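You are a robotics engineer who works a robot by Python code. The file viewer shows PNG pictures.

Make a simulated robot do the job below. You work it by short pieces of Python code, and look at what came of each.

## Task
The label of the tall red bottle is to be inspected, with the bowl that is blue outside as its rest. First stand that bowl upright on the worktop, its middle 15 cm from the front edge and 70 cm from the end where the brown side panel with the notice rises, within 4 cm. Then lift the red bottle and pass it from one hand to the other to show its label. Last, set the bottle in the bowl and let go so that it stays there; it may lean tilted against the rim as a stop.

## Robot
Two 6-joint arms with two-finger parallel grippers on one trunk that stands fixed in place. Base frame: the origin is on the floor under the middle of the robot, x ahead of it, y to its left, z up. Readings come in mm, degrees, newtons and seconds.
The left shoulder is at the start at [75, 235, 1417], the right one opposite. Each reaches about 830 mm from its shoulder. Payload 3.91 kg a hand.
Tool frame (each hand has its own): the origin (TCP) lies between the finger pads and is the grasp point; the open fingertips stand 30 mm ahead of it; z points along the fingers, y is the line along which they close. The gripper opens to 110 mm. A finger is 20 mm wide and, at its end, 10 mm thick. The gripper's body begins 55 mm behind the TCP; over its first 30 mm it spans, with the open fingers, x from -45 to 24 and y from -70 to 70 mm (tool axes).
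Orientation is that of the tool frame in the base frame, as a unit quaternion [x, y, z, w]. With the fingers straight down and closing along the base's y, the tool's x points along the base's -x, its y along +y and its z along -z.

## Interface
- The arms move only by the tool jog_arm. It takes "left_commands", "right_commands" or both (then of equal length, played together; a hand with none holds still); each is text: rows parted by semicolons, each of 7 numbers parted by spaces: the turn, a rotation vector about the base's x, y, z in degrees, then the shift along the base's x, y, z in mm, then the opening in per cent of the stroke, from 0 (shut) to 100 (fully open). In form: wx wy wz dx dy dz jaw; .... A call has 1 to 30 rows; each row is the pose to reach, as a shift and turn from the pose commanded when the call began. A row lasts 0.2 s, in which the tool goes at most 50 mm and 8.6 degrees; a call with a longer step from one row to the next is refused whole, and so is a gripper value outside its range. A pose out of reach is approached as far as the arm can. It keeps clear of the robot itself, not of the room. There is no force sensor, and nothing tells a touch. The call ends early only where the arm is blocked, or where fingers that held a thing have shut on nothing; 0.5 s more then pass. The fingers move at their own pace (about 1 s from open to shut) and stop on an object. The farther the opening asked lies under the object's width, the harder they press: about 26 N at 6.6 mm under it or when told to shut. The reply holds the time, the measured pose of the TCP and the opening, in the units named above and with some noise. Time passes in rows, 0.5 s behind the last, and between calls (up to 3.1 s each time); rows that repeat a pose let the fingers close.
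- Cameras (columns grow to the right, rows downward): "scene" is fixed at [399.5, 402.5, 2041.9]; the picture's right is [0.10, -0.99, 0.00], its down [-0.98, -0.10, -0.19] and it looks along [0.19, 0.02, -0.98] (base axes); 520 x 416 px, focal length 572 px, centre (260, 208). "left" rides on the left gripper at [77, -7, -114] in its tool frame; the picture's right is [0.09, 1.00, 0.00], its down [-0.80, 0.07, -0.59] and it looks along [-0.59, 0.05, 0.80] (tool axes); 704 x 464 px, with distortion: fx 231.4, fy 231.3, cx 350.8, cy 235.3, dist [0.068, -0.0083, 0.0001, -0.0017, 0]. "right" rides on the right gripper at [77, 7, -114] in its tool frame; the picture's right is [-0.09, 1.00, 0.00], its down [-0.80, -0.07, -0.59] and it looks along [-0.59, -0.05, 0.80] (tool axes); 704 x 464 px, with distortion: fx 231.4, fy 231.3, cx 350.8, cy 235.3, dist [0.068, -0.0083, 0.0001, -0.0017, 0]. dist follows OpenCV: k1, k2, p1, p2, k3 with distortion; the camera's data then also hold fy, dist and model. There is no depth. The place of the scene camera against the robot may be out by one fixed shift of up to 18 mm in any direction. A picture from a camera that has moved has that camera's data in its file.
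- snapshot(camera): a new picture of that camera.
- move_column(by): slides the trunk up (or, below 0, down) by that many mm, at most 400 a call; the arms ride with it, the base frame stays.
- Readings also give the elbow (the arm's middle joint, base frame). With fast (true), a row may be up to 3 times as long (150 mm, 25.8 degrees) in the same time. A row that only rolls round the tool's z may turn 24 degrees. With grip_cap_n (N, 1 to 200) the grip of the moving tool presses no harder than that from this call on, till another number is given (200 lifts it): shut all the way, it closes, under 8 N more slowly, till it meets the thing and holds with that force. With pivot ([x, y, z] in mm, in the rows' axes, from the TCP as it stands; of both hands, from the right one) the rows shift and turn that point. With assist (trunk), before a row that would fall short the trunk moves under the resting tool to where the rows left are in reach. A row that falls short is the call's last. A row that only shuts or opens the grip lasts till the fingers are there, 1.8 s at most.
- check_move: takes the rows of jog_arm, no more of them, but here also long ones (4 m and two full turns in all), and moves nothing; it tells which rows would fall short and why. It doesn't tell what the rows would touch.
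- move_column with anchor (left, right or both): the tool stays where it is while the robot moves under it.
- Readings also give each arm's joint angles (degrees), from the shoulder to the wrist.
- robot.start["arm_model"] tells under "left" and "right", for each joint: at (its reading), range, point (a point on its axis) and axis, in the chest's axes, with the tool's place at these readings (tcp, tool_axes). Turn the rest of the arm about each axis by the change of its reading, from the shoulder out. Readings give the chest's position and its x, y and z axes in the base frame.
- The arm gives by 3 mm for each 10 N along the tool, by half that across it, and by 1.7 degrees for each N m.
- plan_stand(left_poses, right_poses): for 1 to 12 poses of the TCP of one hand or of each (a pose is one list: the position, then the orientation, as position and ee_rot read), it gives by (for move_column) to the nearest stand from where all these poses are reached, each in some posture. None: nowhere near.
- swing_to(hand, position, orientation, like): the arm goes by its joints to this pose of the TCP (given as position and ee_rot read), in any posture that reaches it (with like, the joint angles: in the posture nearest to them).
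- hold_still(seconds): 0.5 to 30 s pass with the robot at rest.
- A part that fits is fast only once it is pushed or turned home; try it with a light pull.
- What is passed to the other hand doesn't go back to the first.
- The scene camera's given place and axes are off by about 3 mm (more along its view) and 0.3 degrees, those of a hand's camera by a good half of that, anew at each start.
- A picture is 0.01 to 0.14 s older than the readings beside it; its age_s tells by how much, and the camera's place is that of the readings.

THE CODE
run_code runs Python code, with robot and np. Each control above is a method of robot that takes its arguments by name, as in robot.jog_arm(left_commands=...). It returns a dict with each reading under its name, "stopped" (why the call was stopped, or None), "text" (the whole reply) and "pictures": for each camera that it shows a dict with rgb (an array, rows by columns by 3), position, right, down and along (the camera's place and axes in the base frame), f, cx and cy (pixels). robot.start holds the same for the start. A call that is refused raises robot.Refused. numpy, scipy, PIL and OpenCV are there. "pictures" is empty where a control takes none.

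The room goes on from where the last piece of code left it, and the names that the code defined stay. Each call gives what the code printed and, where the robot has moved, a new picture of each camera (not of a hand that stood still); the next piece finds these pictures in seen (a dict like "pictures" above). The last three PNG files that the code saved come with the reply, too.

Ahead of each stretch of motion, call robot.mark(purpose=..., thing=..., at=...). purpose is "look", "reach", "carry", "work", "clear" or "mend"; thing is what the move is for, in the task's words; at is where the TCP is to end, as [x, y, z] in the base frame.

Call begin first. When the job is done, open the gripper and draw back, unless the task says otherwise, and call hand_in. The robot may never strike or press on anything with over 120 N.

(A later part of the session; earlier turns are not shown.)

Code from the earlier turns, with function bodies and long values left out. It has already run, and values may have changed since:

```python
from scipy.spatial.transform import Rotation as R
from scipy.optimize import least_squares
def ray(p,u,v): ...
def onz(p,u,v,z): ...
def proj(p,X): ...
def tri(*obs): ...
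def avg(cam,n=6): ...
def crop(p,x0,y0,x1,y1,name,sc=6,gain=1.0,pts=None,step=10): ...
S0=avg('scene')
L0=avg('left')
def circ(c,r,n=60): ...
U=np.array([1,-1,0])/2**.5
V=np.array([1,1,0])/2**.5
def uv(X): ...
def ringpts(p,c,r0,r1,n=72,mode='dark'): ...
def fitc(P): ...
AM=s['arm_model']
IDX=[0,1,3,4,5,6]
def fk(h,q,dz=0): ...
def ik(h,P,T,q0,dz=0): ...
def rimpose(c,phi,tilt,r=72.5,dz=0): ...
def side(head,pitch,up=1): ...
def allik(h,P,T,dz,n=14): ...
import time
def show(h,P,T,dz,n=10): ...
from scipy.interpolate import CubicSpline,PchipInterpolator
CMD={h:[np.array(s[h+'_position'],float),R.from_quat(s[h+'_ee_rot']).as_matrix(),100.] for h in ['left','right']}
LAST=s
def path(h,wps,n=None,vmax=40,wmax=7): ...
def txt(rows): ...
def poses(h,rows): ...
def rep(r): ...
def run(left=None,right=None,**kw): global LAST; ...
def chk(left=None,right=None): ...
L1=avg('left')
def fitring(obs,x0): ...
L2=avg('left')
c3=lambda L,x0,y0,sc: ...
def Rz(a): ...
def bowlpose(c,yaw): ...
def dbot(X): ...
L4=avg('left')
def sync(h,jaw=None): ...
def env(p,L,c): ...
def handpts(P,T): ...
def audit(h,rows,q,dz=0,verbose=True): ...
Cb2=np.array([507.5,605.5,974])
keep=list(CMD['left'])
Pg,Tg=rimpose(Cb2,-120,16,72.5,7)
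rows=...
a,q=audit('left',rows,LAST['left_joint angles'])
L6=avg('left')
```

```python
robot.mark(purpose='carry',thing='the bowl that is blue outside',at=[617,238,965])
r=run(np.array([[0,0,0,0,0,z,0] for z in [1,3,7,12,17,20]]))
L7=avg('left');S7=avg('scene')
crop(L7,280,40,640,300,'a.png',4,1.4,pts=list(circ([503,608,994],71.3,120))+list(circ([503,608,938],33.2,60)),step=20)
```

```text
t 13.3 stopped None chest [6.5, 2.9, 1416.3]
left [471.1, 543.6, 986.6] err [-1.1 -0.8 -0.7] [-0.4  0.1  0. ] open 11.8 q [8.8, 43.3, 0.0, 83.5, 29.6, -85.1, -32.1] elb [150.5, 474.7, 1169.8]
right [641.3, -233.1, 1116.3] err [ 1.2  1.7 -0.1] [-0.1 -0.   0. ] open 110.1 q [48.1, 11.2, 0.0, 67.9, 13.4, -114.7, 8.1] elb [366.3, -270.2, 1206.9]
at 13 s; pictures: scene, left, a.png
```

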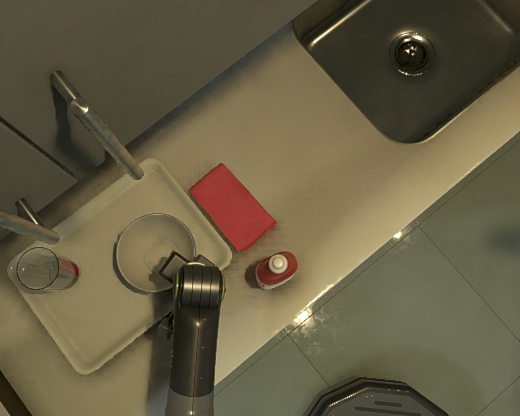

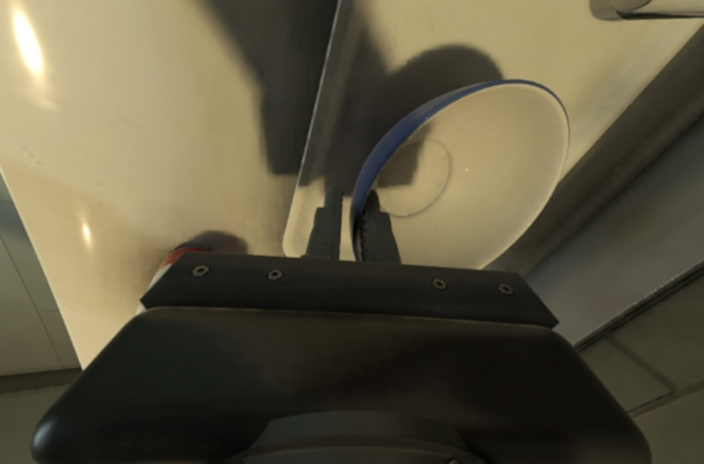

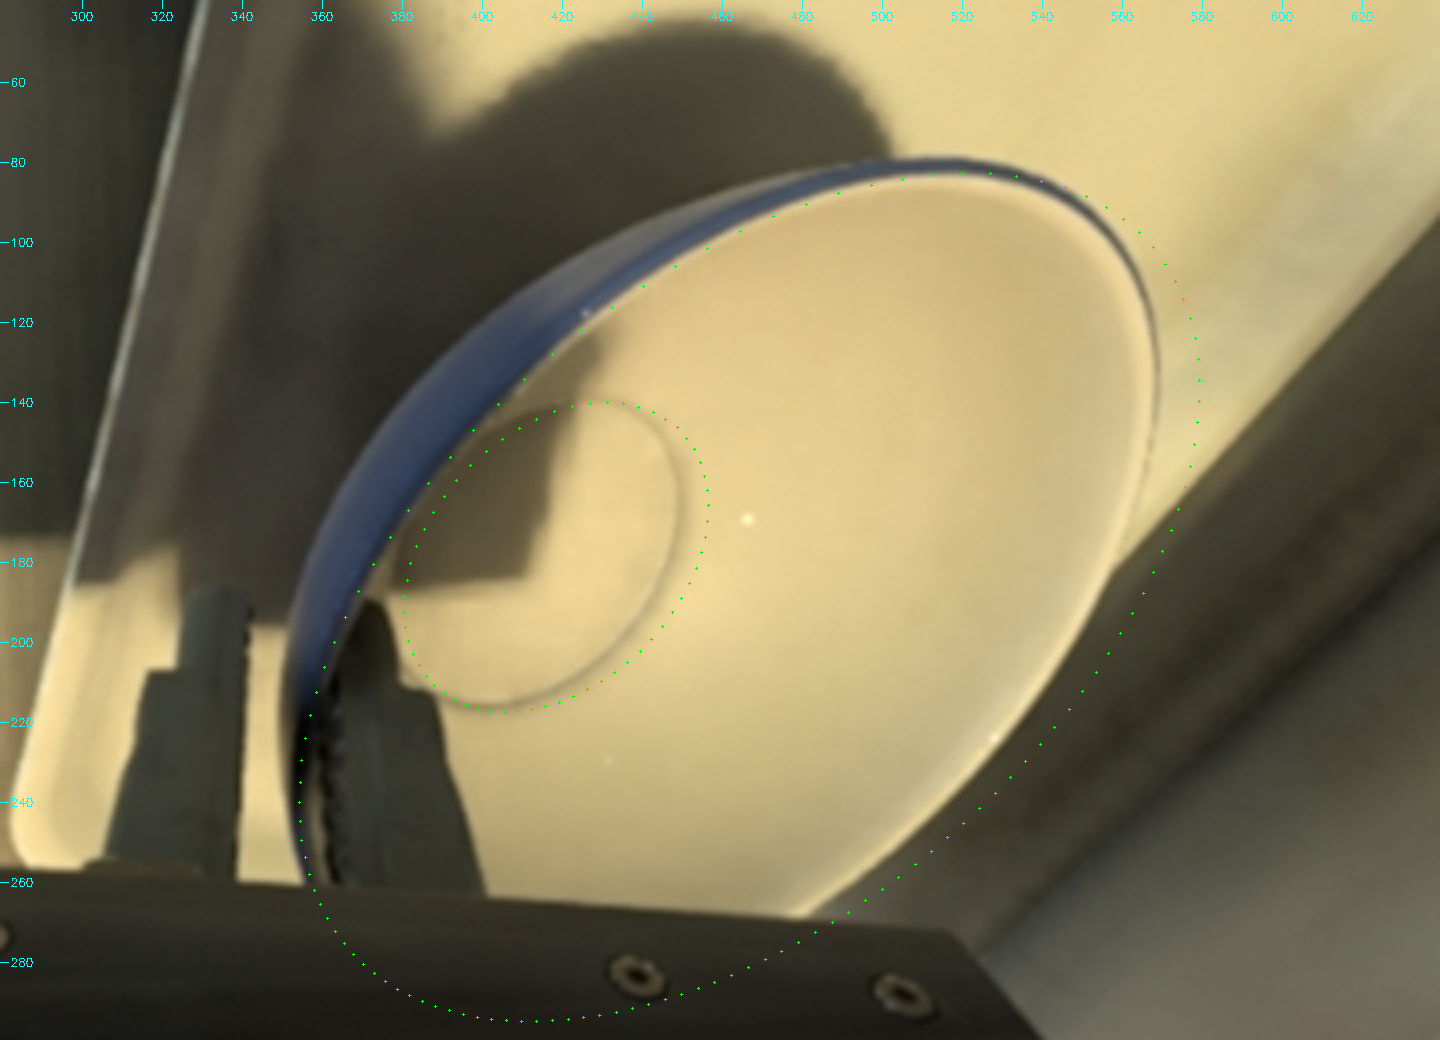

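```python
off=CMD['left'][0]-np.array([504,607,991.]);Th=CMD['left'][1].copy()
wps=[bowlpose([512,612,1022],0),bowlpose([590,590,1040],0),bowlpose([680,490,1040],0),bowlpose([695,370,1030],0),bowlpose([653,302,988],0)]
rows=path('left',wps,vmax=27)
a,q=audit('left',rows,LAST['left_joint angles'],verbose=False);print(len(rows),a.min(0),a[:,0].max())
chk(rows)
if a[:,2:].min()>22:
    r=run(rows)
    if r['stopped']: sync('left')
    L8=avg('left');S8=avg('scene')
    crop(L8,280,40,640,300,'a.png',4,1.2,pts=list(circ([653,302,988],71.3,120))+list(circ([653,302,932],33.2,60)),step=20)
```

```text
24 [ 0.  23.  40.9 31.7] 9.28541015802469e-12
every row is in reach
t 18.7 stopped None chest [7.5, 0.2, 1416.2]
left [619.9, 238.6, 985.0] err [-1.3 -0.8  0.7] [-0.2 -0.1  0. ] open 11.8 q [34.5, 2.2, 0.0, 66.7, -10.4, -93.4, -24.0] elb [297.6, 230.8, 1141.6]
right [640.5, -234.4, 1115.7] err [ 0.4  0.4 -0.7] [0. 0. 0.] open 110.1 q [48.0, 11.1, 0.0, 68.3, 13.3, -114.9, 8.1] elb [366.3, -270.2, 1206.9]
at 19 s; pictures: scene, left, a.png
```

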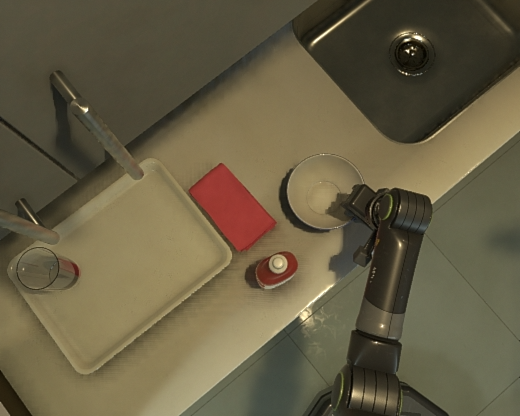

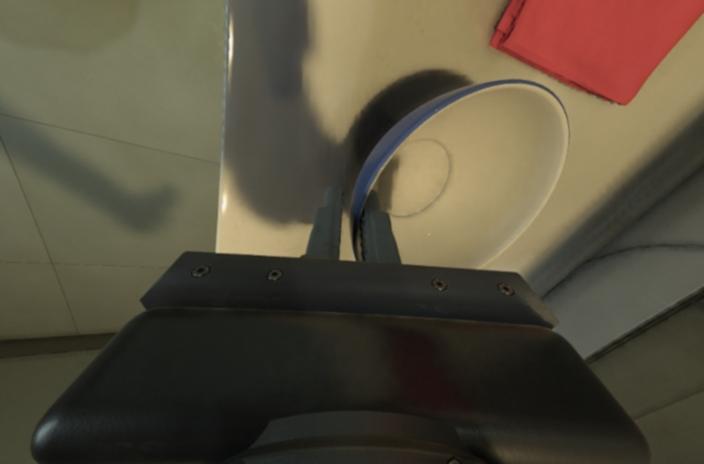

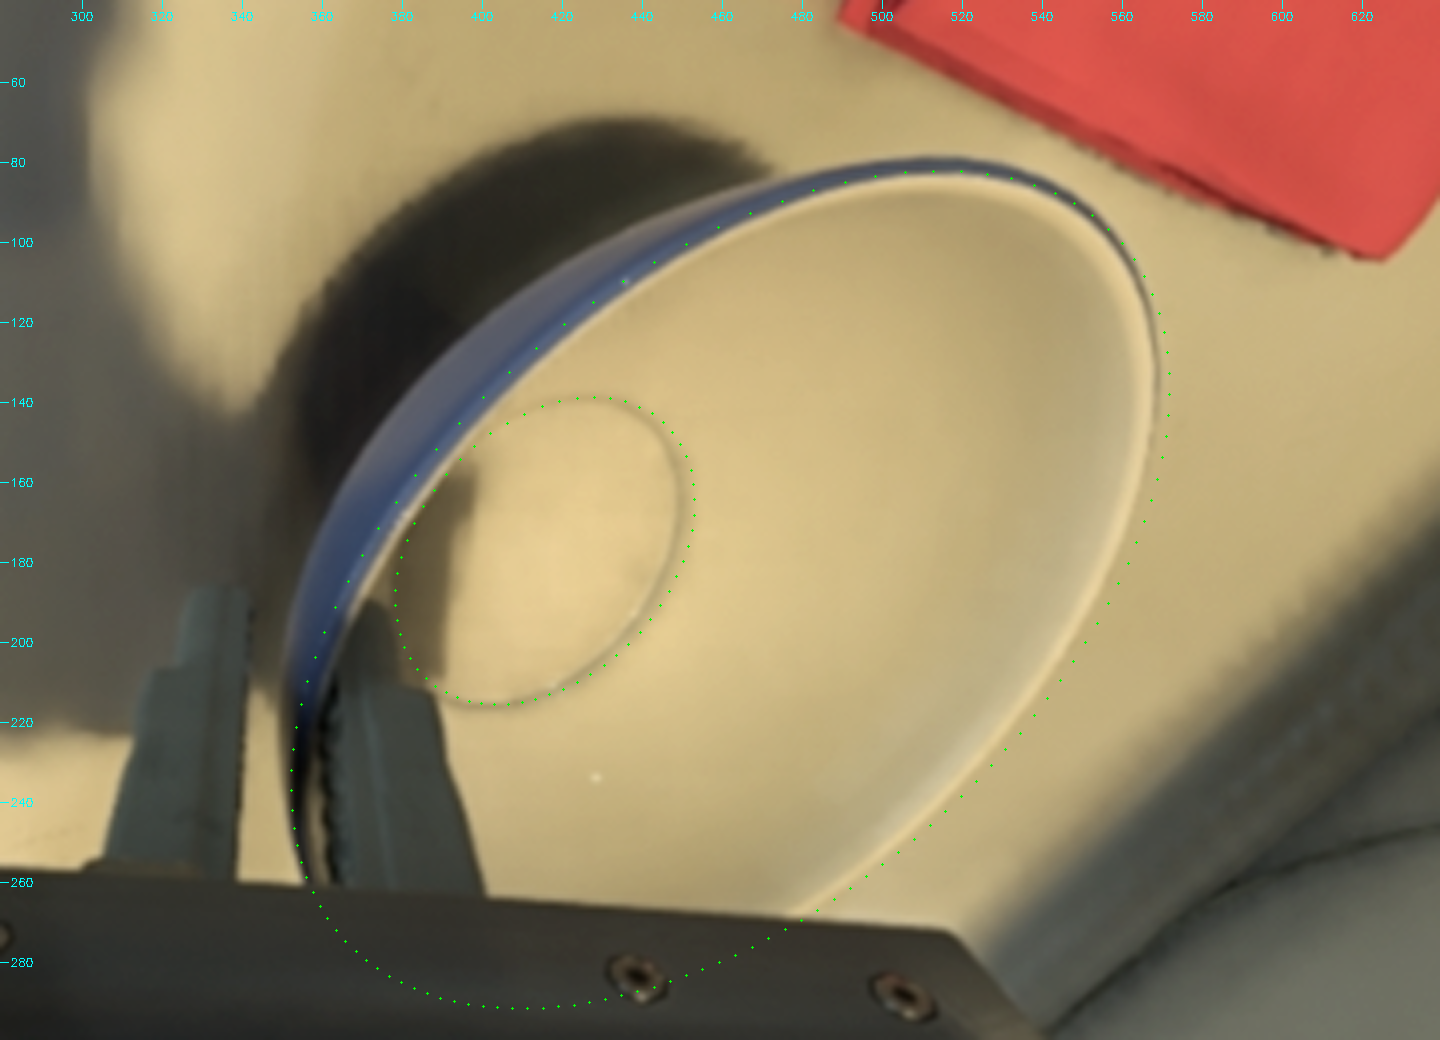

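```python
for z in [895,900,905]: print(z,[uv(onz(L8,u,v,z)) for u,v in [(227,5),(222,120),(217,245)]])
print(tri((L4,389.5,201),(L8,625,104),(L1,334,250)),tri((L4,262,133),(L8,489,44),(L1,262.5,205.5)))
robot.mark(purpose='carry',thing='the bowl that is blue outside',at=[620,239,964])
r=run(np.array([[0,0,0,0,0,z,0] for z in [-5,-11,-16,-19.5,-21]]))
L9=avg('left')
crop(L9,280,40,640,300,'a.png',4,1.2,pts=list(circ([653,302,970],71.3,120))+list(circ([653,302,914],33.2,60)),step=20)
```

```text
895 [array([646.4,   2.1, 895. ]), array([705.4,   0.9, 895. ]), array([815.9,   1.7, 895. ])]
900 [array([646.6,   2.6, 900. ]), array([704.1,   1.4, 900. ]), array([811.8,   2.2, 900. ])]
905 [array([646.9,   3.1, 905. ]), array([702.9,   2. , 905. ]), array([807.8,   2.7, 905. ])]
(array([709.3, 514.1, 911.3]), [1.4, 0.4, 1.2]) (array([599.3, 391.5, 897.3]), [1.2, 2.0, 0.9])
t 20.0 stopped None chest [6.2, -1.0, 1416.6]
left [620.8, 238.8, 966.3] err [-0.4 -0.6  3. ] [ 0.6 -0.2  0.2] open 11.8 q [34.6, 1.8, 0.0, 62.8, -11.4, -89.6, -23.0] elb [296.2, 227.9, 1137.7]
right [641.3, -235.7, 1115.1] err [ 1.2 -0.9 -1.3] [0. 0. 0.] open 110.1 q [48.0, 11.1, 0.0, 68.1, 13.3, -114.8, 8.1] elb [366.3, -270.2, 1206.9]
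at 20 s; pictures: scene, left, a.png
```

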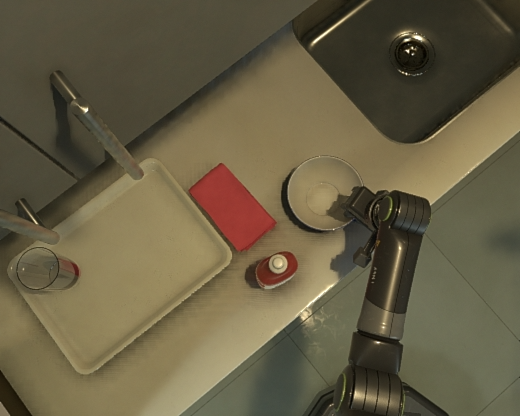

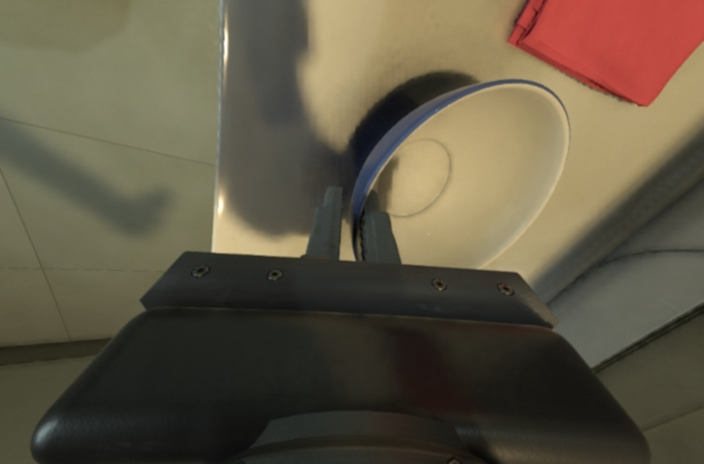

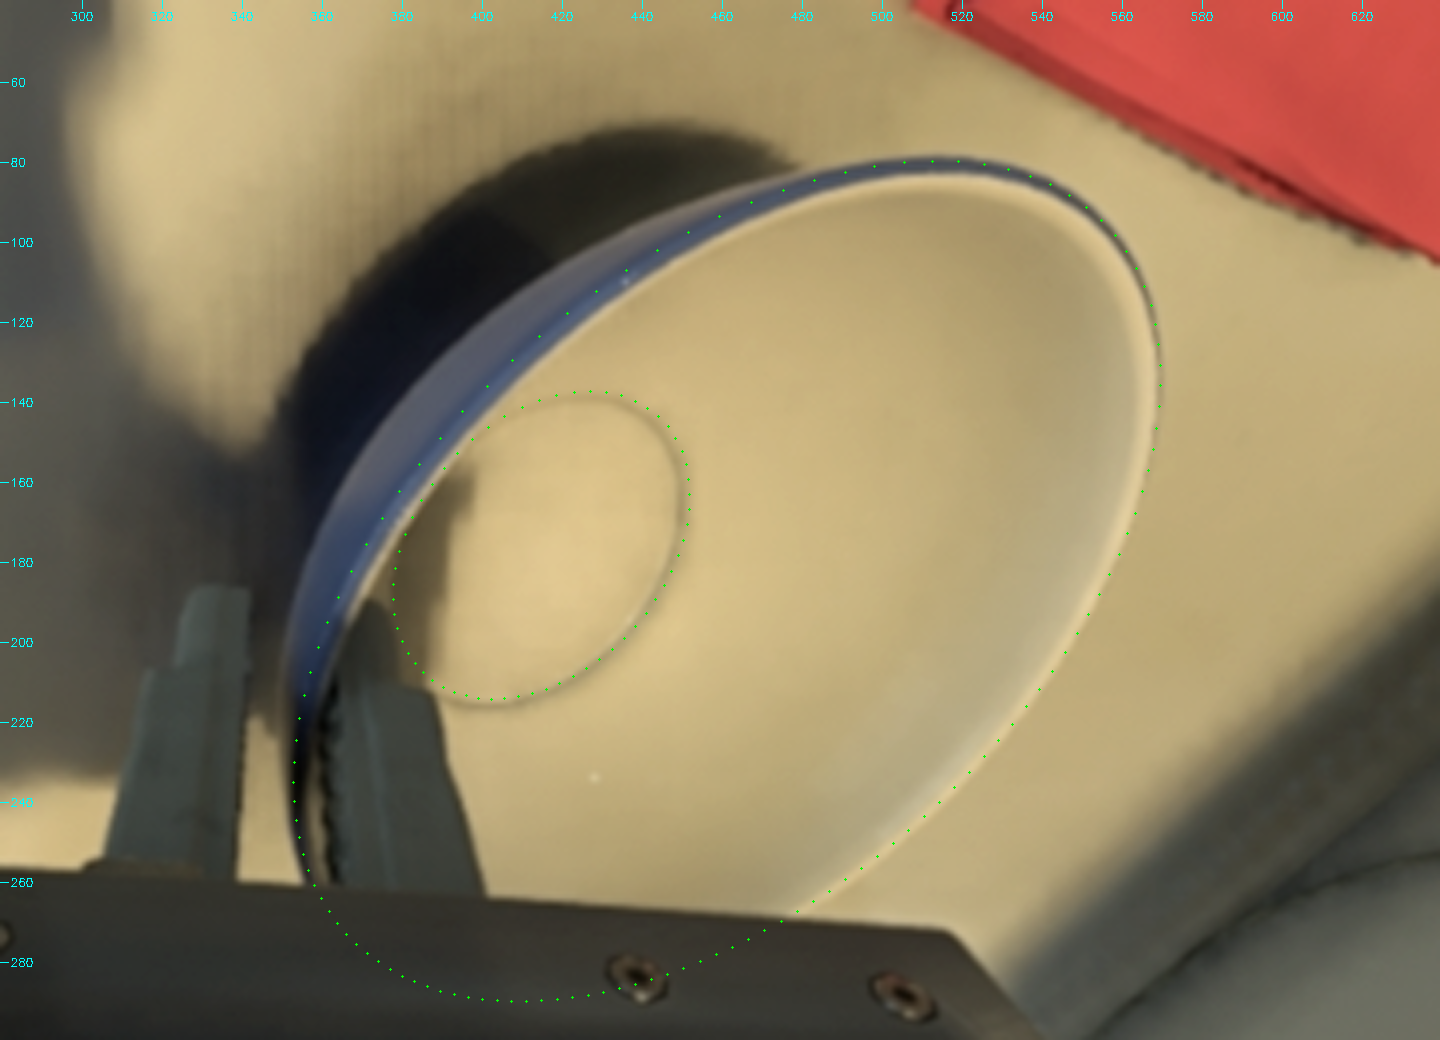

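```python
S0c=dict(S0);S0c['position']=S0['position']+[3.5,2,0]
sil=[(L1,c3([(820,85),(860,88),(910,115),(955,165),(982,220),(985,270),(965,340),(930,400),(885,445),(877,480),(865,520),(835,565),(800,615),(765,650),(700,695),(625,745),(560,810),(222,695),(240,650),(260,615),(262,570),(290,500),(340,440),(420,370),(480,320),(535,280),(570,235),(640,180),(710,125),(770,100)],140,115,8)),
(L0,c3([(545,122),(600,130),(660,170),(688,240),(692,320),(680,410),(645,470),(640,540),(660,620),(660,700),(645,770),(128,740),(150,660),(190,570),(215,535),(210,420),(225,340),(260,270),(330,215),(430,160)],285,195,12)),
(L2,c3([(0,285),(100,235),(200,193),(280,160),(340,150),(420,165),(500,205),(560,250),(586,300),(580,350),(540,410),(490,468),(400,555),(285,640),(215,700),(160,770),(115,825),(70,890),(0,952)],0,130,4)),
(L4,c3([(0,68),(100,125),(200,175),(300,205),(400,225),(500,232),(580,242),(650,230),(722,200),(770,230),(850,248),(960,248),(1010,222),(1070,155),(1120,75),(1150,0)],0,0,5)),
(S0c,c3([(600,193),(680,215),(730,275),(755,350),(745,420),(715,480),(650,535),(560,590),(470,635),(400,650),(340,640),(290,600),(258,530),(248,440),(270,370),(320,315),(400,265),(500,215)],235,235,12))]
ZT=900.
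hs=np.arange(0,200.1,1.);kn=np.array([0,5,12,25,40,55,70,85,95,105,115,125,135,145,160,175,190,200])
RP=np.array([[onz(p,*q,ZT+h)[:2] for h in hs] for p,L in sil for q in L])
def model(x):
    n=len(kn);return x[:2],x[2],x[3],np.interp(hs,kn,x[4:4+n]),np.interp(hs,kn,x[4+n:])
def res(x):
    c,yaw,e,a,b=model(x);d=RP-c;cs,sn=np.cos(np.radians(yaw)),np.sin(np.radians(yaw))
    X=d[...,0]*cs+d[...,1]*sn;Y=-d[...,0]*sn+d[...,1]*cs
    k=(np.abs(X/a)**e+np.abs(Y/b)**e)**(1/e);sd=np.hypot(X,Y)*(1-1/k)
    n=len(kn);reg=[]
    for v in (x[4:4+n],x[4+n:]): reg.append(np.diff(np.diff(v)/np.diff(kn))*3)
    return np.r_[sd.min(1),reg[0],reg[1],(x[3+n]-14)*.5,(x[-1]-14)*.5]
x0=np.r_[495,385,-54,2.6,np.interp(kn,[0,12,120,200],[36,42,38,14]),np.interp(kn,[0,12,120,200],[22,26,24,14])]
fit=least_squares(res,x0,loss='soft_l1');xb=fit.x;n=len(kn)
print(xb[:4],np.sqrt(np.mean(fit.fun**2)));print(np.c_[kn,xb[4:4+n],xb[4+n:]])
```

```text
[497.2 383.2 -59.3   2.7] 0.6740435800576549
[[  0.   37.1  22.6]
 [  5.   39.5  24.5]
 [ 12.   40.8  25.6]
 [ 25.   38.9  25.7]
 [ 40.   37.6  25.7]
 [ 55.   31.7  24.3]
 [ 70.   30.1  23.4]
 [ 85.   32.2  24. ]
 [ 95.   34.6  25.4]
 [105.   36.5  25.8]
 [115.   37.   25. ]
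 [125.   36.3  24.1]
 [135.   35.1  23. ]
 [145.   31.5  20. ]
 [160.   26.4  17.2]
 [175.   21.5  15.2]
 [190.   16.9  14.3]
 [200.   14.   13.9]]
at 20 s; pictures: none, as the robot has not moved
```

```python
BOT=np.array([497,383.])
Tp=side(-59,12);Pp=np.array([497,383,963.])-Tp[:,2]*2
Ppre=Pp-Tp[:,2]*105
P1=CMD['left'][0]-CMD['left'][1][:,2]*75
q1,e,m=ik('left',P1,CMD['left'][1],LAST['left_joint angles'])
for DZ in [-250]:
  q2,e,m=ik('left',Ppre-[0,0,DZ],Tp,[0,65,0,100,-41,47,-79]);print(Ppre,q1,q2,e,m)
  for f in np.linspace(0,1,11):
    P,T,pts=fk('left',q1+(q2-q1)*f)
    fing=P+np.array([[0,y,z] for y in(-65,65) for z in(30,-30)])@T.T
    print(round(f,1),P,(T[:,2]*100).round(),'fore',round(dbot(np.linspace(pts[2],pts[4],12))-42),'hand',round(dbot(np.r_[handpts(P,T),fing])),'uv',uv(P),'elb',uv(pts[2]),'wr',uv(pts[4]))
for dz in [-250,-330]:
 for P in [[520,240,1050],[530,190,1050],[490,150,1050]]:
  for hl in [-60,-70,-80]:
    P=np.array(P,float)
    qa,ea,ma=ik('left',P,side(hl,12),[20,40,0,100,-70,60,-40],dz)
    qr,er,mr=ik('right',P+[0,0,50],side(hl+180,12),[70,-10,0,60,-90,80,-40],dz)
    print(dz,P,hl,qa,round(ea),uv(fk('left',qa,dz)[2][2]),'| R',qr,round(er),round(mr))
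```

```text
[443.1 472.7 985.2] [  36.3    0.6    0.    73.5  -12.  -102.2  -24.9] [ -9.7  76.2   0.   85.  -21.2  65.  -96.2] 1.7567694282380648e-13 50.02312978638133
0.0 [ 610.9  221.5 1035.4] [ 14.  24. -96.] fore 146 hand 99 uv [ 727.2   58.9 1035.4] elb [ 513.4 -157.5 1145. ] wr [ 740.8    8.2 1218. ]
0.1 [ 639.6  309.4 1026. ] [ 36.  34. -87.] fore 87 hand 33 uv [ 685.3  141.5 1026. ] elb [ 464.8 -135.3 1132.8] wr [ 683.5   47.2 1191. ]
0.2 [ 656.1  392.4 1036.3] [ 55.  44. -71.] fore 30 hand -11 uv [ 638.3  211.8 1036.3] elb [ 413.3 -117.6 1127.3] wr [ 622.8   79.1 1171.4]
0.3 [ 661.3  462.  1062.9] [ 72.  48. -51.] fore -10 hand 15 uv [ 592.8  264.7 1062.9] elb [ 360.5 -103.9 1129. ] wr [ 560.8  104.5 1159.9]
0.4 [ 656.9  512.  1100. ] [ 85.  44. -30.] fore 6 hand 41 uv [ 554.3  296.9 1100. ] elb [ 308.1  -93.9 1138.3] wr [ 499.8  123.9 1156.7]
0.5 [ 644.1  539.5 1140.3] [ 94.  32. -11.] fore 55 hand 77 uv [ 525.8  307.3 1140.3] elb [ 258.   -86.9 1155.3] wr [ 441.7  138.3 1161.6]
0.6 [ 623.4  545.7 1176.9] [99. 11.  1.] fore 108 hand 96 uv [ 506.8  297.  1176.9] elb [ 211.8  -82.4 1179.5] wr [ 388.4  148.4 1174. ]
0.7 [ 593.9  534.8 1204.6] [ 99. -14.   6.] fore 158 hand 122 uv [ 493.6  268.5 1204.6] elb [ 170.9  -79.5 1210.4] wr [ 341.6  155.1 1192.8]
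0.8 [ 554.3  513.9 1221.8] [ 91. -41.   2.] fore 203 hand 123 uv [ 480.4  225.7 1221.8] elb [ 136.7  -77.6 1247. ] wr [ 302.4  159.3 1216.9]
0.9 [ 503.7  490.8 1230.2] [ 75. -66.  -8.] fore 242 hand 115 uv [ 461.   173.6 1230.2] elb [ 110.4  -76.  1288.1] wr [ 271.9  161.8 1244.7]
1.0 [ 443.1  472.7 1235.2] [ 50. -84. -21.] fore 275 hand 138 uv [ 430.9  118.  1235.2] elb [  92.6  -74.1 1332.2] wr [ 250.6  163.  1274.6]
-250 [ 520.  240. 1050.] -60 [ 16.9  48.    0.  113.3 -79.   54.6 -37.8] 0 [237.3 -49.  951. ] | R [  69.8  -19.     0.    46.4 -100.3   93.   -68.3] 0 4
-250 [ 520.  240. 1050.] -70 [ 20.9  46.6   0.  106.1 -69.5  64.8 -47.7] 0 [258.1 -39.7 952.6] | R [  62.1  -21.3    0.    60.7 -109.    88.3  -59.1] 0 2
-250 [ 520.  240. 1050.] -80 [ 25.4  44.1   0.   98.6 -64.1  76.4 -54.2] 0 [285.7 -31.1 953.7] | R [  57.5  -23.     0.    69.3 -116.7   84.9  -52.9] 8 0
-250 [ 530.  190. 1050.] -60 [ 21.2  36.7   0.  115.6 -92.7  60.7 -30. ] 0 [298.8 -63.7 915.2] | R [ 65.9 -14.8   0.   53.6 -98.1  97.8 -65.1] 0 8
-250 [ 530.  190. 1050.] -70 [ 24.5  36.8   0.  108.5 -81.3  67.7 -40.4] 0 [312.3 -52.7 923.7] | R [  59.4  -16.5    0.    66.4 -105.4   92.6  -56.9] 0 7
-250 [ 530.  190. 1050.] -80 [ 28.4  35.6   0.  101.1 -73.7  77.1 -48.3] 0 [333.8 -43.7 931. ] | R [  53.9  -19.1    0.    76.8 -114.6   88.6  -50.1] 0 4
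-250 [ 490.  150. 1050.] -60 [  18.5   30.2    0.   126.  -102.5   64.3  -21.7] 0 [313.6 -93.6 887.8] | R [ 55.9 -15.2   0.   73.4 -98.7 103.6 -54.6] 0 8
-250 [ 490.  150. 1050.] -70 [ 21.3  31.6   0.  119.4 -89.7  68.2 -31.9] 0 [320.  -79.1 898.6] | R [  50.9  -16.9    0.    83.2 -106.1   99.2  -48.7] 0 6
-250 [ 490.  150. 1050.] -80 [ 24.7  31.3   0.  112.5 -80.1  75.4 -40.3] 0 [336.5 -68.5 906.6] | R [  46.3  -19.6    0.    91.9 -115.2   96.   -43.8] 0 3
-330 [ 520.  240. 1050.] -60 [ 25.5  55.7   0.  115.5 -76.4  54.3 -26.5] 0 [240.8 -10.6 924. ] | R [ 78.3 -16.7   0.   46.8 -95.2  92.3 -60.6] 0 6
-330 [ 520.  240. 1050.] -70 [ 29.   53.    0.  108.3 -66.3  63.9 -37.5] 0 [263.2  -5.1 920.7] | R [  71.3  -18.7    0.    61.  -104.5   87.5  -50.6] 0 4
-330 [ 520.  240. 1050.] -80 [ 33.2  49.6   0.  100.8 -60.4  75.1 -44.7] 0 [292.3   0.4 918.2] | R [  66.   -21.6    0.    72.  -115.5   84.2  -42.3] 0 1
-330 [ 530.  190. 1050.] -60 [ 30.8  43.3   0.  117.9 -90.9  61.8 -17.5] 0 [310.4 -17.6 885.7] | R [ 74.3 -12.4   0.   54.  -92.9  96.8 -57.2] 0 11
-330 [ 530.  190. 1050.] -70 [ 33.3  42.5   0.  110.8 -78.9  67.6 -29.2] 0 [323.5 -12.4 891. ] | R [  68.4  -13.9    0.    66.7 -100.9   91.5  -48.2] 0 9
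-330 [ 530.  190. 1050.] -80 [ 36.7  40.5   0.  103.3 -70.5  76.2 -38. ] 0 [345.1  -8.2 895.5] | R [  63.7  -16.2    0.    77.1 -110.8   87.8  -40.4] 0 7
-330 [ 490.  150. 1050.] -60 [  29.9   37.7    0.   128.5 -100.5   65.5   -7. ] 0 [330.7 -33.4 862.9] | R [ 65.1 -12.4   0.   73.7 -92.9 101.1 -45.7] 0 11
-330 [ 490.  150. 1050.] -70 [ 31.6  38.2   0.  121.9 -87.1  67.6 -18.9] 0 [335.4 -27.2 870. ] | R [  60.9  -13.8    0.    83.5 -101.    96.9  -38.9] 0 9
-330 [ 490.  150. 1050.] -80 [ 34.2  37.    0.  114.8 -76.7  73.7 -28.7] 0 [351.4 -23.2 874.7] | R [  57.2  -16.1    0.    92.2 -110.9   94.3  -32.8] 0 7
at 20 s; pictures: none, as the robot has not moved
```

```python
for P in [[490,120,1120],[500,150,1170],[510,180,1200],[520,220,1250]]:
  for hl in [-59,-68]:
    P=np.array(P,float)
    qa,ea,ma=ik('left',P,side(hl,12),[20,40,0,100,110,-60,140],0)
    qr,er,mr=ik('right',P+[0,0,50],side(hl+180,12),[70,-10,0,60,90,-80,120],0)
    print(P,hl,qa,round(ea),round(ma),'| R',qr,round(er),round(mr))
T0=CMD['left'][1];rv=R.from_matrix(Tp@T0.T).as_rotvec(degrees=True);print(rv,np.linalg.norm(rv))
def Tf(f): return R.from_rotvec(rv*f,degrees=True).as_matrix()@T0
def fingpts(P,T,w=70): return P+np.array([[0,y,z] for y in(-w,w) for z in(30,0,-30)])@T.T
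P0=CMD['left'][0]
CMD['left'][2]=36
wps=[(P0-T0[:,2]*55,T0,36),([560,215,1075],Tf(.15),40),([440,250,1100],Tf(.45),50),([385,385,1070],Tf(.78),75),(Ppre+[-8,8,10],Tp,85)]
rows=path('left',wps,n=30)
q=np.array(LAST['left_joint angles'])
for P,T in poses('left',rows):
    q,e,m=ik('left',P,T,q);pts=fk('left',q)[2]
    print(P,(T[:,2]*100).round(),q,round(e),round(m),'fore',round(dbot(np.linspace(pts[2],pts[4],12))-42),'hand',round(dbot(handpts(P,T))),'fing',round(dbot(fingpts(P,T,62))),'minz',round(handpts(P,T)[:,2].min()))
CMD['left'][2]=0
```

```text
[ 490.  120. 1120.] -59 [  2.8   9.8   0.  108.7  74.2 -63.3 121.3] 0 33 | R [  41.8  -13.9    0.    61.2   73.4 -105.9   99. ] 0 9
[ 490.  120. 1120.] -68 [  6.6  12.6   0.  103.7  81.9 -69.8 116.5] 0 36 | R [  36.   -15.     0.    70.8   70.3 -100.6  104.1] 0 8
[ 500.  150. 1170.] -59 [  6.8  18.8   0.  112.8  78.2 -62.2 130.9] 0 31 | R [  47.9  -15.8    0.    60.2   74.6 -103.7  104.3] 0 7
[ 500.  150. 1170.] -68 [ 10.3  20.9   0.  107.3  87.1 -68.5 124.5] 0 37 | R [ 42.  -17.2   0.   70.3  70.2 -98.8 109.8] 0 6
[ 510.  180. 1200.] -59 [  9.5  27.    0.  112.8  84.2 -59.8 134.6] 0 31 | R [  54.2  -17.1    0.    54.9   75.4 -100.4  105.2] 0 6
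[ 510.  180. 1200.] -68 [ 13.   28.4   0.  107.   93.4 -66.7 127. ] 0 37 | R [ 47.8 -18.8   0.   66.   70.1 -95.8 111.5] 0 4
[ 520.  220. 1250.] -59 [ 13.3  39.1   0.  112.6  93.6 -56.3 138.6] 0 31 | R [ 64.  -18.4   0.   46.8  77.9 -95.7 106.7] 0 5
[ 520.  220. 1250.] -68 [ 16.7  39.    0.  106.4 102.7 -64.5 129.9] 0 38 | R [ 56.9 -20.3   0.   59.7  71.3 -91.3 114.5] 0 3
[-87.7  60.6 129.3] 167.61220677874968
[620.8 237.9 969.2] [ 14.  24. -96.] [ 35.9   2.1   0.   60.7 -10.4 -89.2 -23. ] 0 25 fore 122 hand 68 fing 138 minz 1005
[619.8 235.1 980.1] [ 14.  24. -96.] [ 35.9   1.9   0.   62.9 -10.6 -91.4 -23.3] 0 24 fore 126 hand 73 fing 138 minz 1016
[617.6 230.8 997.1] [ 14.  24. -96.] [ 35.9   1.5   0.   66.3 -11.  -94.8 -23.8] 0 20 fore 132 hand 80 fing 139 minz 1033
[ 613.8  226.3 1015.7] [ 14.  24. -96.] [ 35.9   1.    0.   70.1 -11.5 -98.5 -24.4] 0 16 fore 138 hand 90 fing 140 minz 1051
[ 606.4  222.7 1032.8] [ 12.  23. -97.] [  35.9    1.     0.    73.8  -10.8 -103.   -23.6] 0 12 fore 143 hand 96 fing 134 minz 1070
[ 593.4  219.  1050.6] [  7.  18. -98.] [  36.3    1.8    0.    77.2   -7.  -109.7  -19.1] 0 5 fore 143 hand 104 fing 121 minz 1092
[ 575.6  216.  1066.4] [  -1.   10. -100.] [  36.2    3.6    0.    80.1    0.2 -115.   -10.5] 8 0 fore 136 hand 111 fing 103 minz 1114
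[ 557.6  215.  1075.9] [  -7.    1. -100.] [  34.3    6.1    0.    82.8    9.2 -115.    -1.5] 27 0 fore 121 hand 98 fing 88 minz 1127
[ 539.2  216.4 1082.2] [-12.  -7. -99.] [  31.5    9.5    0.    86.5   19.9 -115.     7.5] 40 0 fore 105 hand 88 fing 77 minz 1129
[ 519.2  219.7 1087.6] [-15. -15. -98.] [  28.1   13.8    0.    91.2   32.6 -115.    17.8] 48 0 fore 88 hand 80 fing 69 minz 1128
[ 498.7  224.6 1092.3] [-18. -23. -96.] [  24.8   18.3    0.    95.7   44.7 -115.    28.5] 48 0 fore 81 hand 72 fing 68 minz 1126
[ 479.   230.8 1095.9] [-20. -32. -93.] [  22.    22.2    0.    99.3   54.6 -115.    38.6] 42 0 fore 82 hand 56 fing 69 minz 1123
[ 461.1  238.  1098.5] [-20. -40. -89.] [  19.9   25.4    0.   101.6   62.4 -115.    47.4] 32 0 fore 84 hand 46 fing 72 minz 1119
[ 446.2  245.8 1099.8] [-20. -48. -85.] [  18.5   27.8    0.   102.5   68.6 -115.    54.9] 18 0 fore 86 hand 44 fing 79 minz 1114
[ 434.9  254.4 1099.8] [-19. -56. -81.] [  17.6   29.7    0.   102.    73.6 -115.    60.9] 3 0 fore 84 hand 49 fing 87 minz 1108
[ 424.2  267.3 1098.4] [-16. -63. -76.] [  14.6   33.7    0.   101.7   80.2 -110.2   65. ] 0 5 fore 80 hand 40 fing 95 minz 1101
[ 413.9  284.  1095.8] [-13. -69. -71.] [  10.7   38.4    0.   100.8   87.1 -103.8   67.3] 0 11 fore 78 hand 39 fing 103 minz 1093
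[ 404.4  303.5 1092. ] [ -9. -75. -65.] [  6.7  42.8   0.   99.1  93.9 -97.7  68. ] 0 17 fore 86 hand 33 fing 81 minz 1085
[ 396.3  324.7 1087.3] [ -4. -80. -59.] [  2.9  46.6   0.   96.4 100.5 -92.3  67.6] 0 23 fore 101 hand 24 fing 58 minz 1076
[ 390.1  346.5 1081.8] [  1. -84. -54.] [ -0.5  49.6   0.   93.  107.  -88.1  66.5] 0 27 fore 122 hand 24 fing 41 minz 1067
[ 386.1  367.9 1075.6] [  8. -87. -48.] [ -3.1  51.5   0.   88.9 113.  -85.2  65.4] 0 30 fore 145 hand 42 fing 36 minz 1057
[ 385.1  387.7 1069. ] [ 15. -89. -42.] [ -4.8  52.4   0.   84.4 118.4 -83.4  64.8] 0 32 fore 167 hand 58 fing 23 minz 1046
[ 388.4  406.9 1059.2] [ 22. -90. -37.] [ -5.1  52.1   0.   78.8 122.6 -82.6  64.6] 0 32 fore 182 hand 76 fing 11 minz 1033
[ 396.   425.8 1045.8] [ 29. -90. -32.] [ -4.   50.8   0.   71.8 125.6 -83.   64.5] 0 32 fore 194 hand 89 fing 9 minz 1016
[ 405.4  442.1 1032.1] [ 36. -89. -28.] [ -2.   49.2   0.   64.6 127.4 -83.8  64.6] 0 31 fore 202 hand 101 fing 18 minz 1000
[ 414.8  455.6 1019.7] [ 41. -88. -26.] [  0.5  47.8   0.   57.7 128.5 -84.8  64.5] 0 30 fore 208 hand 110 fing 33 minz 987
[ 422.9  466.1 1009.6] [ 45. -86. -23.] [  2.9  46.7   0.   51.6 129.1 -85.9  64.3] 0 29 fore 213 hand 119 fing 45 minz 976
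[ 429.1  473.7 1002.2] [ 48. -85. -22.] [  4.9  45.9   0.   46.7 129.4 -86.8  64. ] 0 28 fore 216 hand 121 fing 55 minz 968
[433.  478.2 997.7] [ 49. -84. -21.] [  6.3  45.4   0.   43.5 129.5 -87.4  63.8] 0 28 fore 218 hand 123 fing 62 minz 963
[435.1 480.7 995.2] [ 50. -84. -21.] [  7.1  45.1   0.   41.6 129.5 -87.8  63.6] 0 27 fore 218 hand 124 fing 64 minz 961
at 20 s; pictures: none, as the robot has not moved
```

```python
from math import comb
BOWL=np.array([652,301.])
def dbowl(X):
    X=np.atleast_2d(X);rr=np.linalg.norm(X[:,:2]-BOWL,axis=1)
    return np.hypot(np.maximum(rr-76,0),np.maximum(X[:,2]-971,0)).min()
def bez(C,ts):
    n=len(C)-1;return sum(comb(n,i)*(ts**i*(1-ts)**(n-i))[:,None]*C[i] for i in range(n+1))
Pa=P0-T0[:,2]*58
qa,_,_=ik('left',Pa,T0,LAST['left_joint angles']);qb,_,_=ik('left',Ppre,Tp,[7,45,0,42,130,-88,64])
ts=np.linspace(0,1,17)
def ctrl(x):
    C=[qa+(qb-qa)*f for f in (0,.25,.5,.75,1)]
    for i in range(3): C[i+1][IDX]+=x[6*i:6*i+6]
    return C
rgL=np.array(AM['left']['range'])[IDX]
def cost(x):
    Q=bez(ctrl(x),ts);F=[fk('left',q) for q in Q];o=[]
    for i in range(1,len(F)):
        P,T,pts=F[i]
        o+=list((P-F[i-1][0])/40)+list(R.from_matrix(T@F[i-1][1].T).as_rotvec(degrees=True)/7)
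        hp=np.r_[handpts(P,T),fingpts(P,T,35+25*ts[i])]
        o+=[max(0,55-(dbot(np.linspace(pts[2],pts[4],8))-45))/6,max(0,min(55,45+200*(1-ts[i]))-dbot(hp))/6,max(0,min(40,20+200*ts[i])-dbowl(hp))/6,max(0,950-hp[:,2].min())/6]
        o+=list(np.maximum(0,10-np.minimum(Q[i][IDX]-rgL[:,0],rgL[:,1]-Q[i][IDX]))/3)
    return np.array(o)
t0=time.time();sol=least_squares(cost,np.r_[[-5,0,15,0,0,0],[-10,0,40,0,0,0],[-5,10,20,0,0,0]].astype(float),max_nfev=20);print(time.time()-t0,sol.cost)
for t,q in zip(ts,bez(ctrl(sol.x),ts)):
    P,T,pts=fk('left',q)
    print(P,(T[:,2]*100).round(),q,'fore',round(dbot(np.linspace(pts[2],pts[4],12))-42),'hand',round(dbot(handpts(P,T))),'fing',round(dbot(fingpts(P,T,35+25*t))),'elb',uv(pts[2]),'wr',uv(pts[4]))
```

```text
1.4858112335205078 25.889624686906803
[ 613.2  225.5 1019. ] [ 14.  24. -96.] [ 35.9   1.    0.   70.7 -11.6 -99.2 -24.5] fore 140 hand 92 fing 143 elb [ 510.6 -156.6 1143.7] wr [ 739.6   12.8 1201.6]
[ 597.2  182.5 1026.8] [ 12.  12. -99.] [  34.7   -1.9    0.    75.5   -7.1 -103.   -14.2] fore 160 hand 126 fing 161 elb [ 516.  -174.  1138.5] wr [ 744.2  -10.6 1214.1]
[ 594.7  172.7 1038.1] [ 12.   3. -99.] [  34.9   -0.9    0.    77.8   -0.9 -105.    -4.6] fore 157 hand 136 fing 163 elb [ 513.1 -168.7 1139.3] wr [ 738.    -6.5 1226.7]
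[ 601.2  185.9 1048.6] [ 11.  -4. -99.] [  36.     2.9    0.    77.7    6.6 -105.7    4.1] fore 137 hand 124 fing 152 elb [ 503.8 -147.4 1144.8] wr [ 725.1   16.9 1237.3]
[ 611.5  215.6 1058.2] [ 10.  -9. -99.] [  37.6    8.5    0.    75.6   15.  -105.5   11.7] fore 108 hand 104 fing 131 elb [ 488.7 -116.9 1155.5] wr [ 705.9   53.7 1246.4]
[ 620.7  256.5 1067. ] [  8. -14. -99.] [  39.3   15.1    0.    71.7   23.9 -104.8   18.1] fore 81 hand 82 fing 107 elb [ 468.9  -83.5 1171.4] wr [ 679.4   98.9 1254.5]
[ 625.2  303.7 1075.3] [  5. -20. -98.] [  40.9   22.     0.    66.3   33.2 -103.9   23.3] fore 66 hand 65 fing 84 elb [ 445.3  -52.5 1190.8] wr [ 644.4  147.4 1261. ]
[ 622.8  352.2 1082. ] [  3. -28. -96.] [  42.    28.7    0.    59.9   42.6 -102.9   27.3] fore 71 hand 55 fing 66 elb [ 419.7  -27.1 1211.2] wr [ 601.   194.  1264.1]
[ 612.9  397.3 1085.5] [  2. -38. -92.] [  42.5   34.7    0.    52.8   51.9 -101.9   30.2] fore 91 hand 62 fing 57 elb [ 393.8   -8.8 1229.5] wr [ 550.9  233.7 1261.2]
[ 596.8  435.5 1084.3] [  2. -49. -87.] [  42.    39.6    0.    45.6   61.1 -101.    32.4] fore 115 hand 80 fing 55 elb [ 369.1    2.2 1243. ] wr [ 497.3  263.1 1250. ]
[ 576.2  464.8 1077.1] [  5. -60. -80.] [  40.6   43.3    0.    38.7   70.2 -100.2   34.1] fore 136 hand 99 fing 56 elb [ 346.7    6.7 1249.8] wr [ 443.9  279.9 1229.3]
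[ 552.9  484.7 1063.5] [ 10. -69. -72.] [ 38.1  45.7   0.   32.7  79.1 -99.5  35.7] fore 154 hand 108 fing 57 elb [ 326.9    5.4 1249. ] wr [ 394.1  283.9 1199.5]
[ 528.2  495.7 1044.4] [ 16. -77. -62.] [ 34.4  46.8   0.   28.2  88.1 -98.6  37.8] fore 168 hand 111 fing 57 elb [ 308.8   -1.3 1240.7] wr [ 350.2  275.6 1162.5]
[ 503.5  498.9 1021.9] [ 24. -82. -53.] [ 29.6  46.7   0.   25.8  97.2 -97.3  40.8] fore 181 hand 112 fing 56 elb [ 291.2  -13.8 1225.8] wr [ 313.3  256.8 1121.7]
[479.7 495.6 999.9] [ 32. -84. -43.] [ 23.7  45.9   0.   26.3 106.6 -95.4  45.4] fore 191 hand 112 fing 54 elb [ 272.   -32.4 1206.5] wr [ 283.8  229.8 1081.4]
[458.9 486.8 984.7] [ 41. -85. -33.] [ 16.9  44.6   0.   30.4 116.7 -92.4  52.3] fore 199 hand 113 fing 55 elb [ 249.5  -57.2 1186.3] wr [ 262.3  197.5 1046.9]
[443.1 472.7 985.2] [ 50. -84. -21.] [  9.1  43.5   0.   38.8 127.7 -88.   62.4] fore 207 hand 113 fing 55 elb [ 222.   -87.5 1169.5] wr [ 250.6  162.9 1024.7]
at 20 s; pictures: none, as the robot has not moved
```

```python
for nm,p in [('L0',L0),('L1',L1)]:
    for px in [(660,463),(703,463)]:
        o,d=ray(p,*px);print(nm,[uv(o+d*(vv-uv(o)[1])/(d@V)) for vv in (330,600)])
FQ=[fk('left',q)[:2] for q in bez(ctrl(sol.x),ts)]
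def orth(T): return R.from_matrix(T).as_matrix()
CMD['left'][2]=36
wps=[(Pa,T0,36),([617,245,1060],orth(FQ[3][1]),38),([622,340,1078],orth(FQ[7][1]),45),(FQ[9][0]+[3,3,0],orth(FQ[9][1]),55),(FQ[11][0]+[0,3,0],orth(FQ[11][1]),66),(FQ[13][0]+[-2,2,4],orth(FQ[13][1]),78),(Ppre,Tp,85)]
rowsA=path('left',wps,n=29)
print(np.linalg.norm(np.diff(rowsA[:,3:6],axis=0),axis=1).max(),np.linalg.norm(np.diff(rowsA[:,:3],axis=0),axis=1).max())
q=np.array(LAST['left_joint angles'])
for (P,T),rw in zip(poses('left',rowsA),rowsA):
    q,e,m=ik('left',P,T,q);pts=fk('left',q)[2];fp=fingpts(P,T,rw[6]*.55+14)
    print(P,q,round(e),round(m),'fore',round(dbot(np.linspace(pts[2],pts[4],12))-42),'hand',round(dbot(handpts(P,T))),'fing',round(dbot(fp)),'bowl',round(dbowl(fp)),'minz',round(np.r_[handpts(P,T),fp][:,2].min()))
CMD['left'][2]=0
chk(rowsA);
```

```text
L0 [array([ 308.8,  330. , 1244.5]), array([ 295.7,  600. , 1202.2])]
L0 [array([ 283.7,  330. , 1246.6]), array([ 253.5,  600. , 1205.8])]
L1 [array([ 377.3,  330. , 1271.5]), array([ 391.,  600., 1255.])]
L1 [array([ 363.4,  330. , 1274. ]), array([ 360.3,  600. , 1260.4])]
39.45833256304202 10.313747345344417
[620.2 237.5 969.9] [ 35.8   2.1   0.   61.  -10.4 -89.4 -23.1] 0 25 fore 123 hand 68 fing 139 bowl 0 minz 932
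[618.1 233.9 982.6] [ 35.7   1.7   0.   63.8 -10.8 -92.1 -23.4] 0 23 fore 127 hand 74 fing 140 bowl 0 minz 944
[ 615.1  228.6 1002.2] [ 35.6   1.2   0.   67.8 -11.3 -96.  -24. ] 0 19 fore 134 hand 83 fing 141 bowl 12 minz 964
[ 613.2  225.5 1019.9] [ 35.9   1.    0.   70.9 -11.5 -99.3 -24.5] 0 16 fore 140 hand 93 fing 143 bowl 29 minz 982
[ 613.5  226.6 1031.9] [  36.5    1.8    0.    72.4   -9.5 -101.6  -23. ] 0 13 fore 138 hand 93 fing 142 bowl 40 minz 994
[ 614.3  230.  1043. ] [  37.2    4.1    0.    73.6   -3.6 -103.7  -17.4] 0 11 fore 128 hand 90 fing 138 bowl 48 minz 1007
[ 615.6  236.1 1052.2] [  37.7    7.4    0.    74.4    5.3 -104.9   -8.2] 0 10 fore 112 hand 87 fing 132 bowl 54 minz 1020
[ 616.8  243.7 1059. ] [  37.9   10.6    0.    74.7   13.2 -104.9    0.9] 0 10 fore 98 hand 85 fing 124 bowl 58 minz 1029
[ 618.   254.7 1064.6] [  38.2   13.4    0.    74.2   18.8 -104.9    8.2] 0 10 fore 87 hand 83 fing 116 bowl 61 minz 1032
[ 619.5  272.8 1069.1] [  38.9   16.9    0.    72.1   24.8 -104.9   15. ] 0 10 fore 75 hand 76 fing 104 bowl 63 minz 1034
[ 620.9  295.9 1072.9] [  39.9   20.7    0.    68.7   31.1 -104.5   21. ] 0 10 fore 67 hand 65 fing 90 bowl 65 minz 1036
[ 621.8  322.  1076.1] [  40.9   24.7    0.    64.3   37.4 -103.7   25.8] 0 11 fore 64 hand 57 fing 77 bowl 67 minz 1038
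[ 621.5  350.1 1079. ] [  41.8   28.8    0.    59.4   43.9 -102.4   29.3] 0 13 fore 69 hand 55 fing 67 bowl 69 minz 1039
[ 615.   388.8 1082. ] [  42.3   33.7    0.    53.4   51.2 -101.4   30.8] 0 14 fore 85 hand 57 fing 58 bowl 84 minz 1041
[ 604.5  426.8 1084.1] [  43.    38.2    0.    46.2   58.  -100.9   30.9] 0 14 fore 108 hand 74 fing 59 bowl 102 minz 1042
[ 592.6  451.5 1083. ] [  43.    41.2    0.    40.3   64.  -100.5   31.8] 0 15 fore 126 hand 90 fing 60 bowl 110 minz 1041
[ 576.4  471.  1076.2] [  41.8   43.6    0.    35.4   70.2 -100.1   32.6] 0 15 fore 140 hand 103 fing 60 bowl 116 minz 1034
[ 558.5  484.9 1066.6] [ 39.7  45.4   0.   31.8  76.6 -99.7  34. ] 0 15 fore 152 hand 110 fing 60 bowl 122 minz 1025
[ 540.7  492.4 1055.8] [ 36.5  46.5   0.   30.3  83.4 -99.2  36.6] 0 16 fore 162 hand 111 fing 59 bowl 127 minz 1015
[ 521.8  498.1 1041.5] [ 32.8  47.1   0.   29.   90.2 -98.3  38.9] 0 17 fore 173 hand 113 fing 58 bowl 131 minz 1003
[ 504.3  500.8 1027.9] [ 29.4  47.3   0.   27.7  96.8 -97.6  41.3] 0 17 fore 184 hand 115 fing 59 bowl 136 minz 993
[ 489.5  500.1 1017.4] [ 25.9  47.1   0.   27.6 103.2 -96.8  44.6] 0 18 fore 192 hand 116 fing 58 bowl 141 minz 987
[ 475.8  496.9 1007.7] [ 22.   46.6   0.   28.7 109.7 -95.7  48.5] 0 19 fore 198 hand 116 fing 57 bowl 146 minz 982
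[464.7 492.1 999.9] [ 18.3  45.9   0.   30.7 115.4 -94.1  52.4] 0 21 fore 202 hand 116 fing 57 bowl 149 minz 972
[456.4 486.6 994.2] [ 15.1  45.2   0.   33.1 119.9 -92.4  55.8] 0 23 fore 204 hand 116 fing 56 bowl 151 minz 963
[450.4 481.4 990.1] [ 12.6  44.5   0.   35.3 123.3 -90.7  58.6] 0 24 fore 206 hand 115 fing 56 bowl 151 minz 958
[446.5 477.1 987.5] [ 10.8  44.    0.   37.1 125.7 -89.4  60.6] 0 26 fore 206 hand 114 fing 56 bowl 152 minz 954
[444.2 474.3 986. ] [  9.7  43.7   0.   38.2 127.  -88.5  61.8] 0 27 fore 207 hand 113 fing 55 bowl 152 minz 952
[443.1 472.7 985.2] [  9.1  43.5   0.   38.8 127.7 -88.   62.4] 0 27 fore 207 hand 113 fing 55 bowl 152 minz 951
every row is in reach
at 20 s; pictures: scene
```

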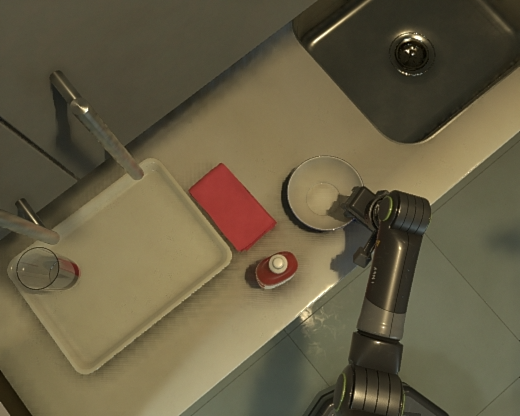

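```python
def onv(p,px,vv):
    o,d=ray(p,*px);return o+d*(vv-uv(o)[1])/(d@V)
for vd in [250,280,300,320]:
    foot=onv(S0,(56,76),vd)
    o,d=ray(S0,137,173)
    # bar lies in front of the post's foot, at the same u
    tip=o+d*(uv(foot)[0]-uv(o)[0])/(d@U)
    print(vd,'cab bottom',onv(S0,(78,180),vd)[2].round(),'post',uv(foot),'tip',uv(tip),'dia',np.linalg.norm(tip-o)*13.5/571)
def steps(rows):
    rr=np.r_[np.zeros((1,7)),rows];Rr=R.from_rotvec(rr[:,:3],degrees=True)
    return np.linalg.norm(np.diff(rr[:,3:6],axis=0),axis=1).max(),np.degrees((Rr[1:]*Rr[:-1].inv()).magnitude()).max()
print(steps(rowsA))
```

```text
250 cab bottom 1507.0 post [ 445.  250. 1679.] tip [ 445.   234.6 1463. ] dia 14.459339552096075
280 cab bottom 1432.0 post [ 444.3  280.  1627.8] tip [ 444.3  262.5 1381.3] dia 16.50043388716604
300 cab bottom 1381.0 post [ 443.8  300.  1593.6] tip [ 443.8  281.  1326.8] dia 17.861163443879235
320 cab bottom 1331.0 post [ 443.4  320.  1559.5] tip [ 443.4  299.6 1272.3] dia 19.221893000592434
(np.float64(39.45833256304202), np.float64(10.313734065345585))
at 20 s; pictures: none, as the robot has not moved
```

```python
def path(h,wps,n=None,vmax=40,wmax=7.5,ramp=3):
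    W=[CMD[h]]+[list(w) for w in wps]
    Ps=np.array([w[0] for w in W],float);T0=W[0][1]
    rv=np.array([R.from_matrix(w[1]@T0.T).as_rotvec(degrees=True) for w in W]);J=np.array([w[2] for w in W],float)
    met=lambda A,B:(A**4+B**4)**.25
    d=np.maximum(met(np.linalg.norm(np.diff(Ps,axis=0),axis=1)/vmax,np.linalg.norm(np.diff(rv,axis=0),axis=1)/wmax),.05)
    t=np.r_[0,np.cumsum(d)];f=PchipInterpolator(t,np.c_[rv,Ps-Ps[0],J])
    td=np.linspace(0,t[-1],800);D=f(td);Rr=R.from_rotvec(D[:,:3],degrees=True)
    sd=np.r_[0,np.cumsum(met(np.linalg.norm(np.diff(D[:,3:6],axis=0),axis=1)/vmax,np.degrees((Rr[1:]*Rr[:-1].inv()).magnitude())/wmax)+1e-9)]
    if n is None: n=int(np.ceil(sd[-1]+ramp))
    x=np.linspace(0,1,401);v=np.clip(np.minimum(x,1-x)/min(.5,ramp/n),.12,1);c=np.r_[0,np.cumsum((v[1:]+v[:-1])/2)];c/=c[-1]
    rows=f(np.interp(np.interp(np.arange(1,n+1)/n,x,c)*sd[-1],sd,td));rows[:,6]=np.clip(rows[:,6],0,100)
    return rows
CMD['left'][2]=36
wps=[(Pa,T0,36),([617,245,1060],orth(FQ[3][1]),38),([622,340,1070],orth(FQ[7][1]),45),(FQ[9][0]+[0,0,-20],orth(FQ[9][1]),55),(FQ[11][0]+[-3,-2,-24],orth(FQ[11][1]),66),(FQ[13][0]+[-2,0,-12],orth(FQ[13][1]),78),(Ppre,Tp,85)]
rowsA=path('left',wps,wmax=7.8);print(len(rowsA),steps(rowsA))
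a,q=audit('left',rowsA,LAST['left_joint angles'],verbose=False);print(a.min(0),a[:,0].max())
fc=min(dbot(fingpts(P,T,rw[6]*.55+14)) for (P,T),rw in zip(poses('left',rowsA),rowsA));print(fc)
CMD['left'][2]=0
ok=chk(rowsA)
if len(rowsA)<=30 and a[:,2:].min()>40 and fc>40 and 'every row' in ok['text']:
    robot.mark(purpose='clear',thing='the bowl that is blue outside',at=[float(v) for v in Pa])
    run(np.array([[0,0,0,0,0,0,36]]))
    if LAST['left_opening']>35:
        robot.mark(purpose='reach',thing='the tall red bottle',at=[float(v) for v in Pp])
        r=run(rowsA)
        if r['stopped']: sync('left')
        L10=avg('left');S10=avg('scene')
```

```text
28 (np.float64(32.30076354968013), np.float64(7.55557403859854))
[ 0.   9.8 61.1 43.3] 5.826673034997063e-12
53.90051623009086
every row is in reach
t 21.8 stopped None chest [6.7, -0.7, 1416.5]
left [621.3, 239.1, 964.2] err [ 0.1 -0.3  0.9] [-0.  -0.3  0.2] open 39.7 q [34.4, 2.1, 0.0, 62.8, -10.7, -89.4, -23.1] elb [299.0, 227.7, 1137.0]
right [641.6, -235.3, 1115.2] err [ 1.5 -0.5 -1.2] [0. 0. 0.] open 110.1 q [48.0, 11.1, 0.0, 68.2, 13.3, -114.9, 8.1] elb [366.3, -270.2, 1206.9]
t 28.9 stopped None chest [6.0, 1.7, 1416.2]
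left [442.4, 472.4, 984.4] err [-0.7 -0.3 -0.8] [-0.1 -0.1 -0.1] open 93.7 q [7.8, 43.9, 0.0, 40.7, 128.5, -87.7, 62.5] elb [142.8, 476.4, 1171.7]
right [640.3, -234.9, 1116.4] err [ 0.2 -0.1  0. ] [0. 0. 0.] open 110.1 q [48.1, 11.2, 0.0, 67.7, 13.4, -114.6, 8.0] elb [368.0, -268.8, 1208.1]
at 29 s; pictures: scene, left
```

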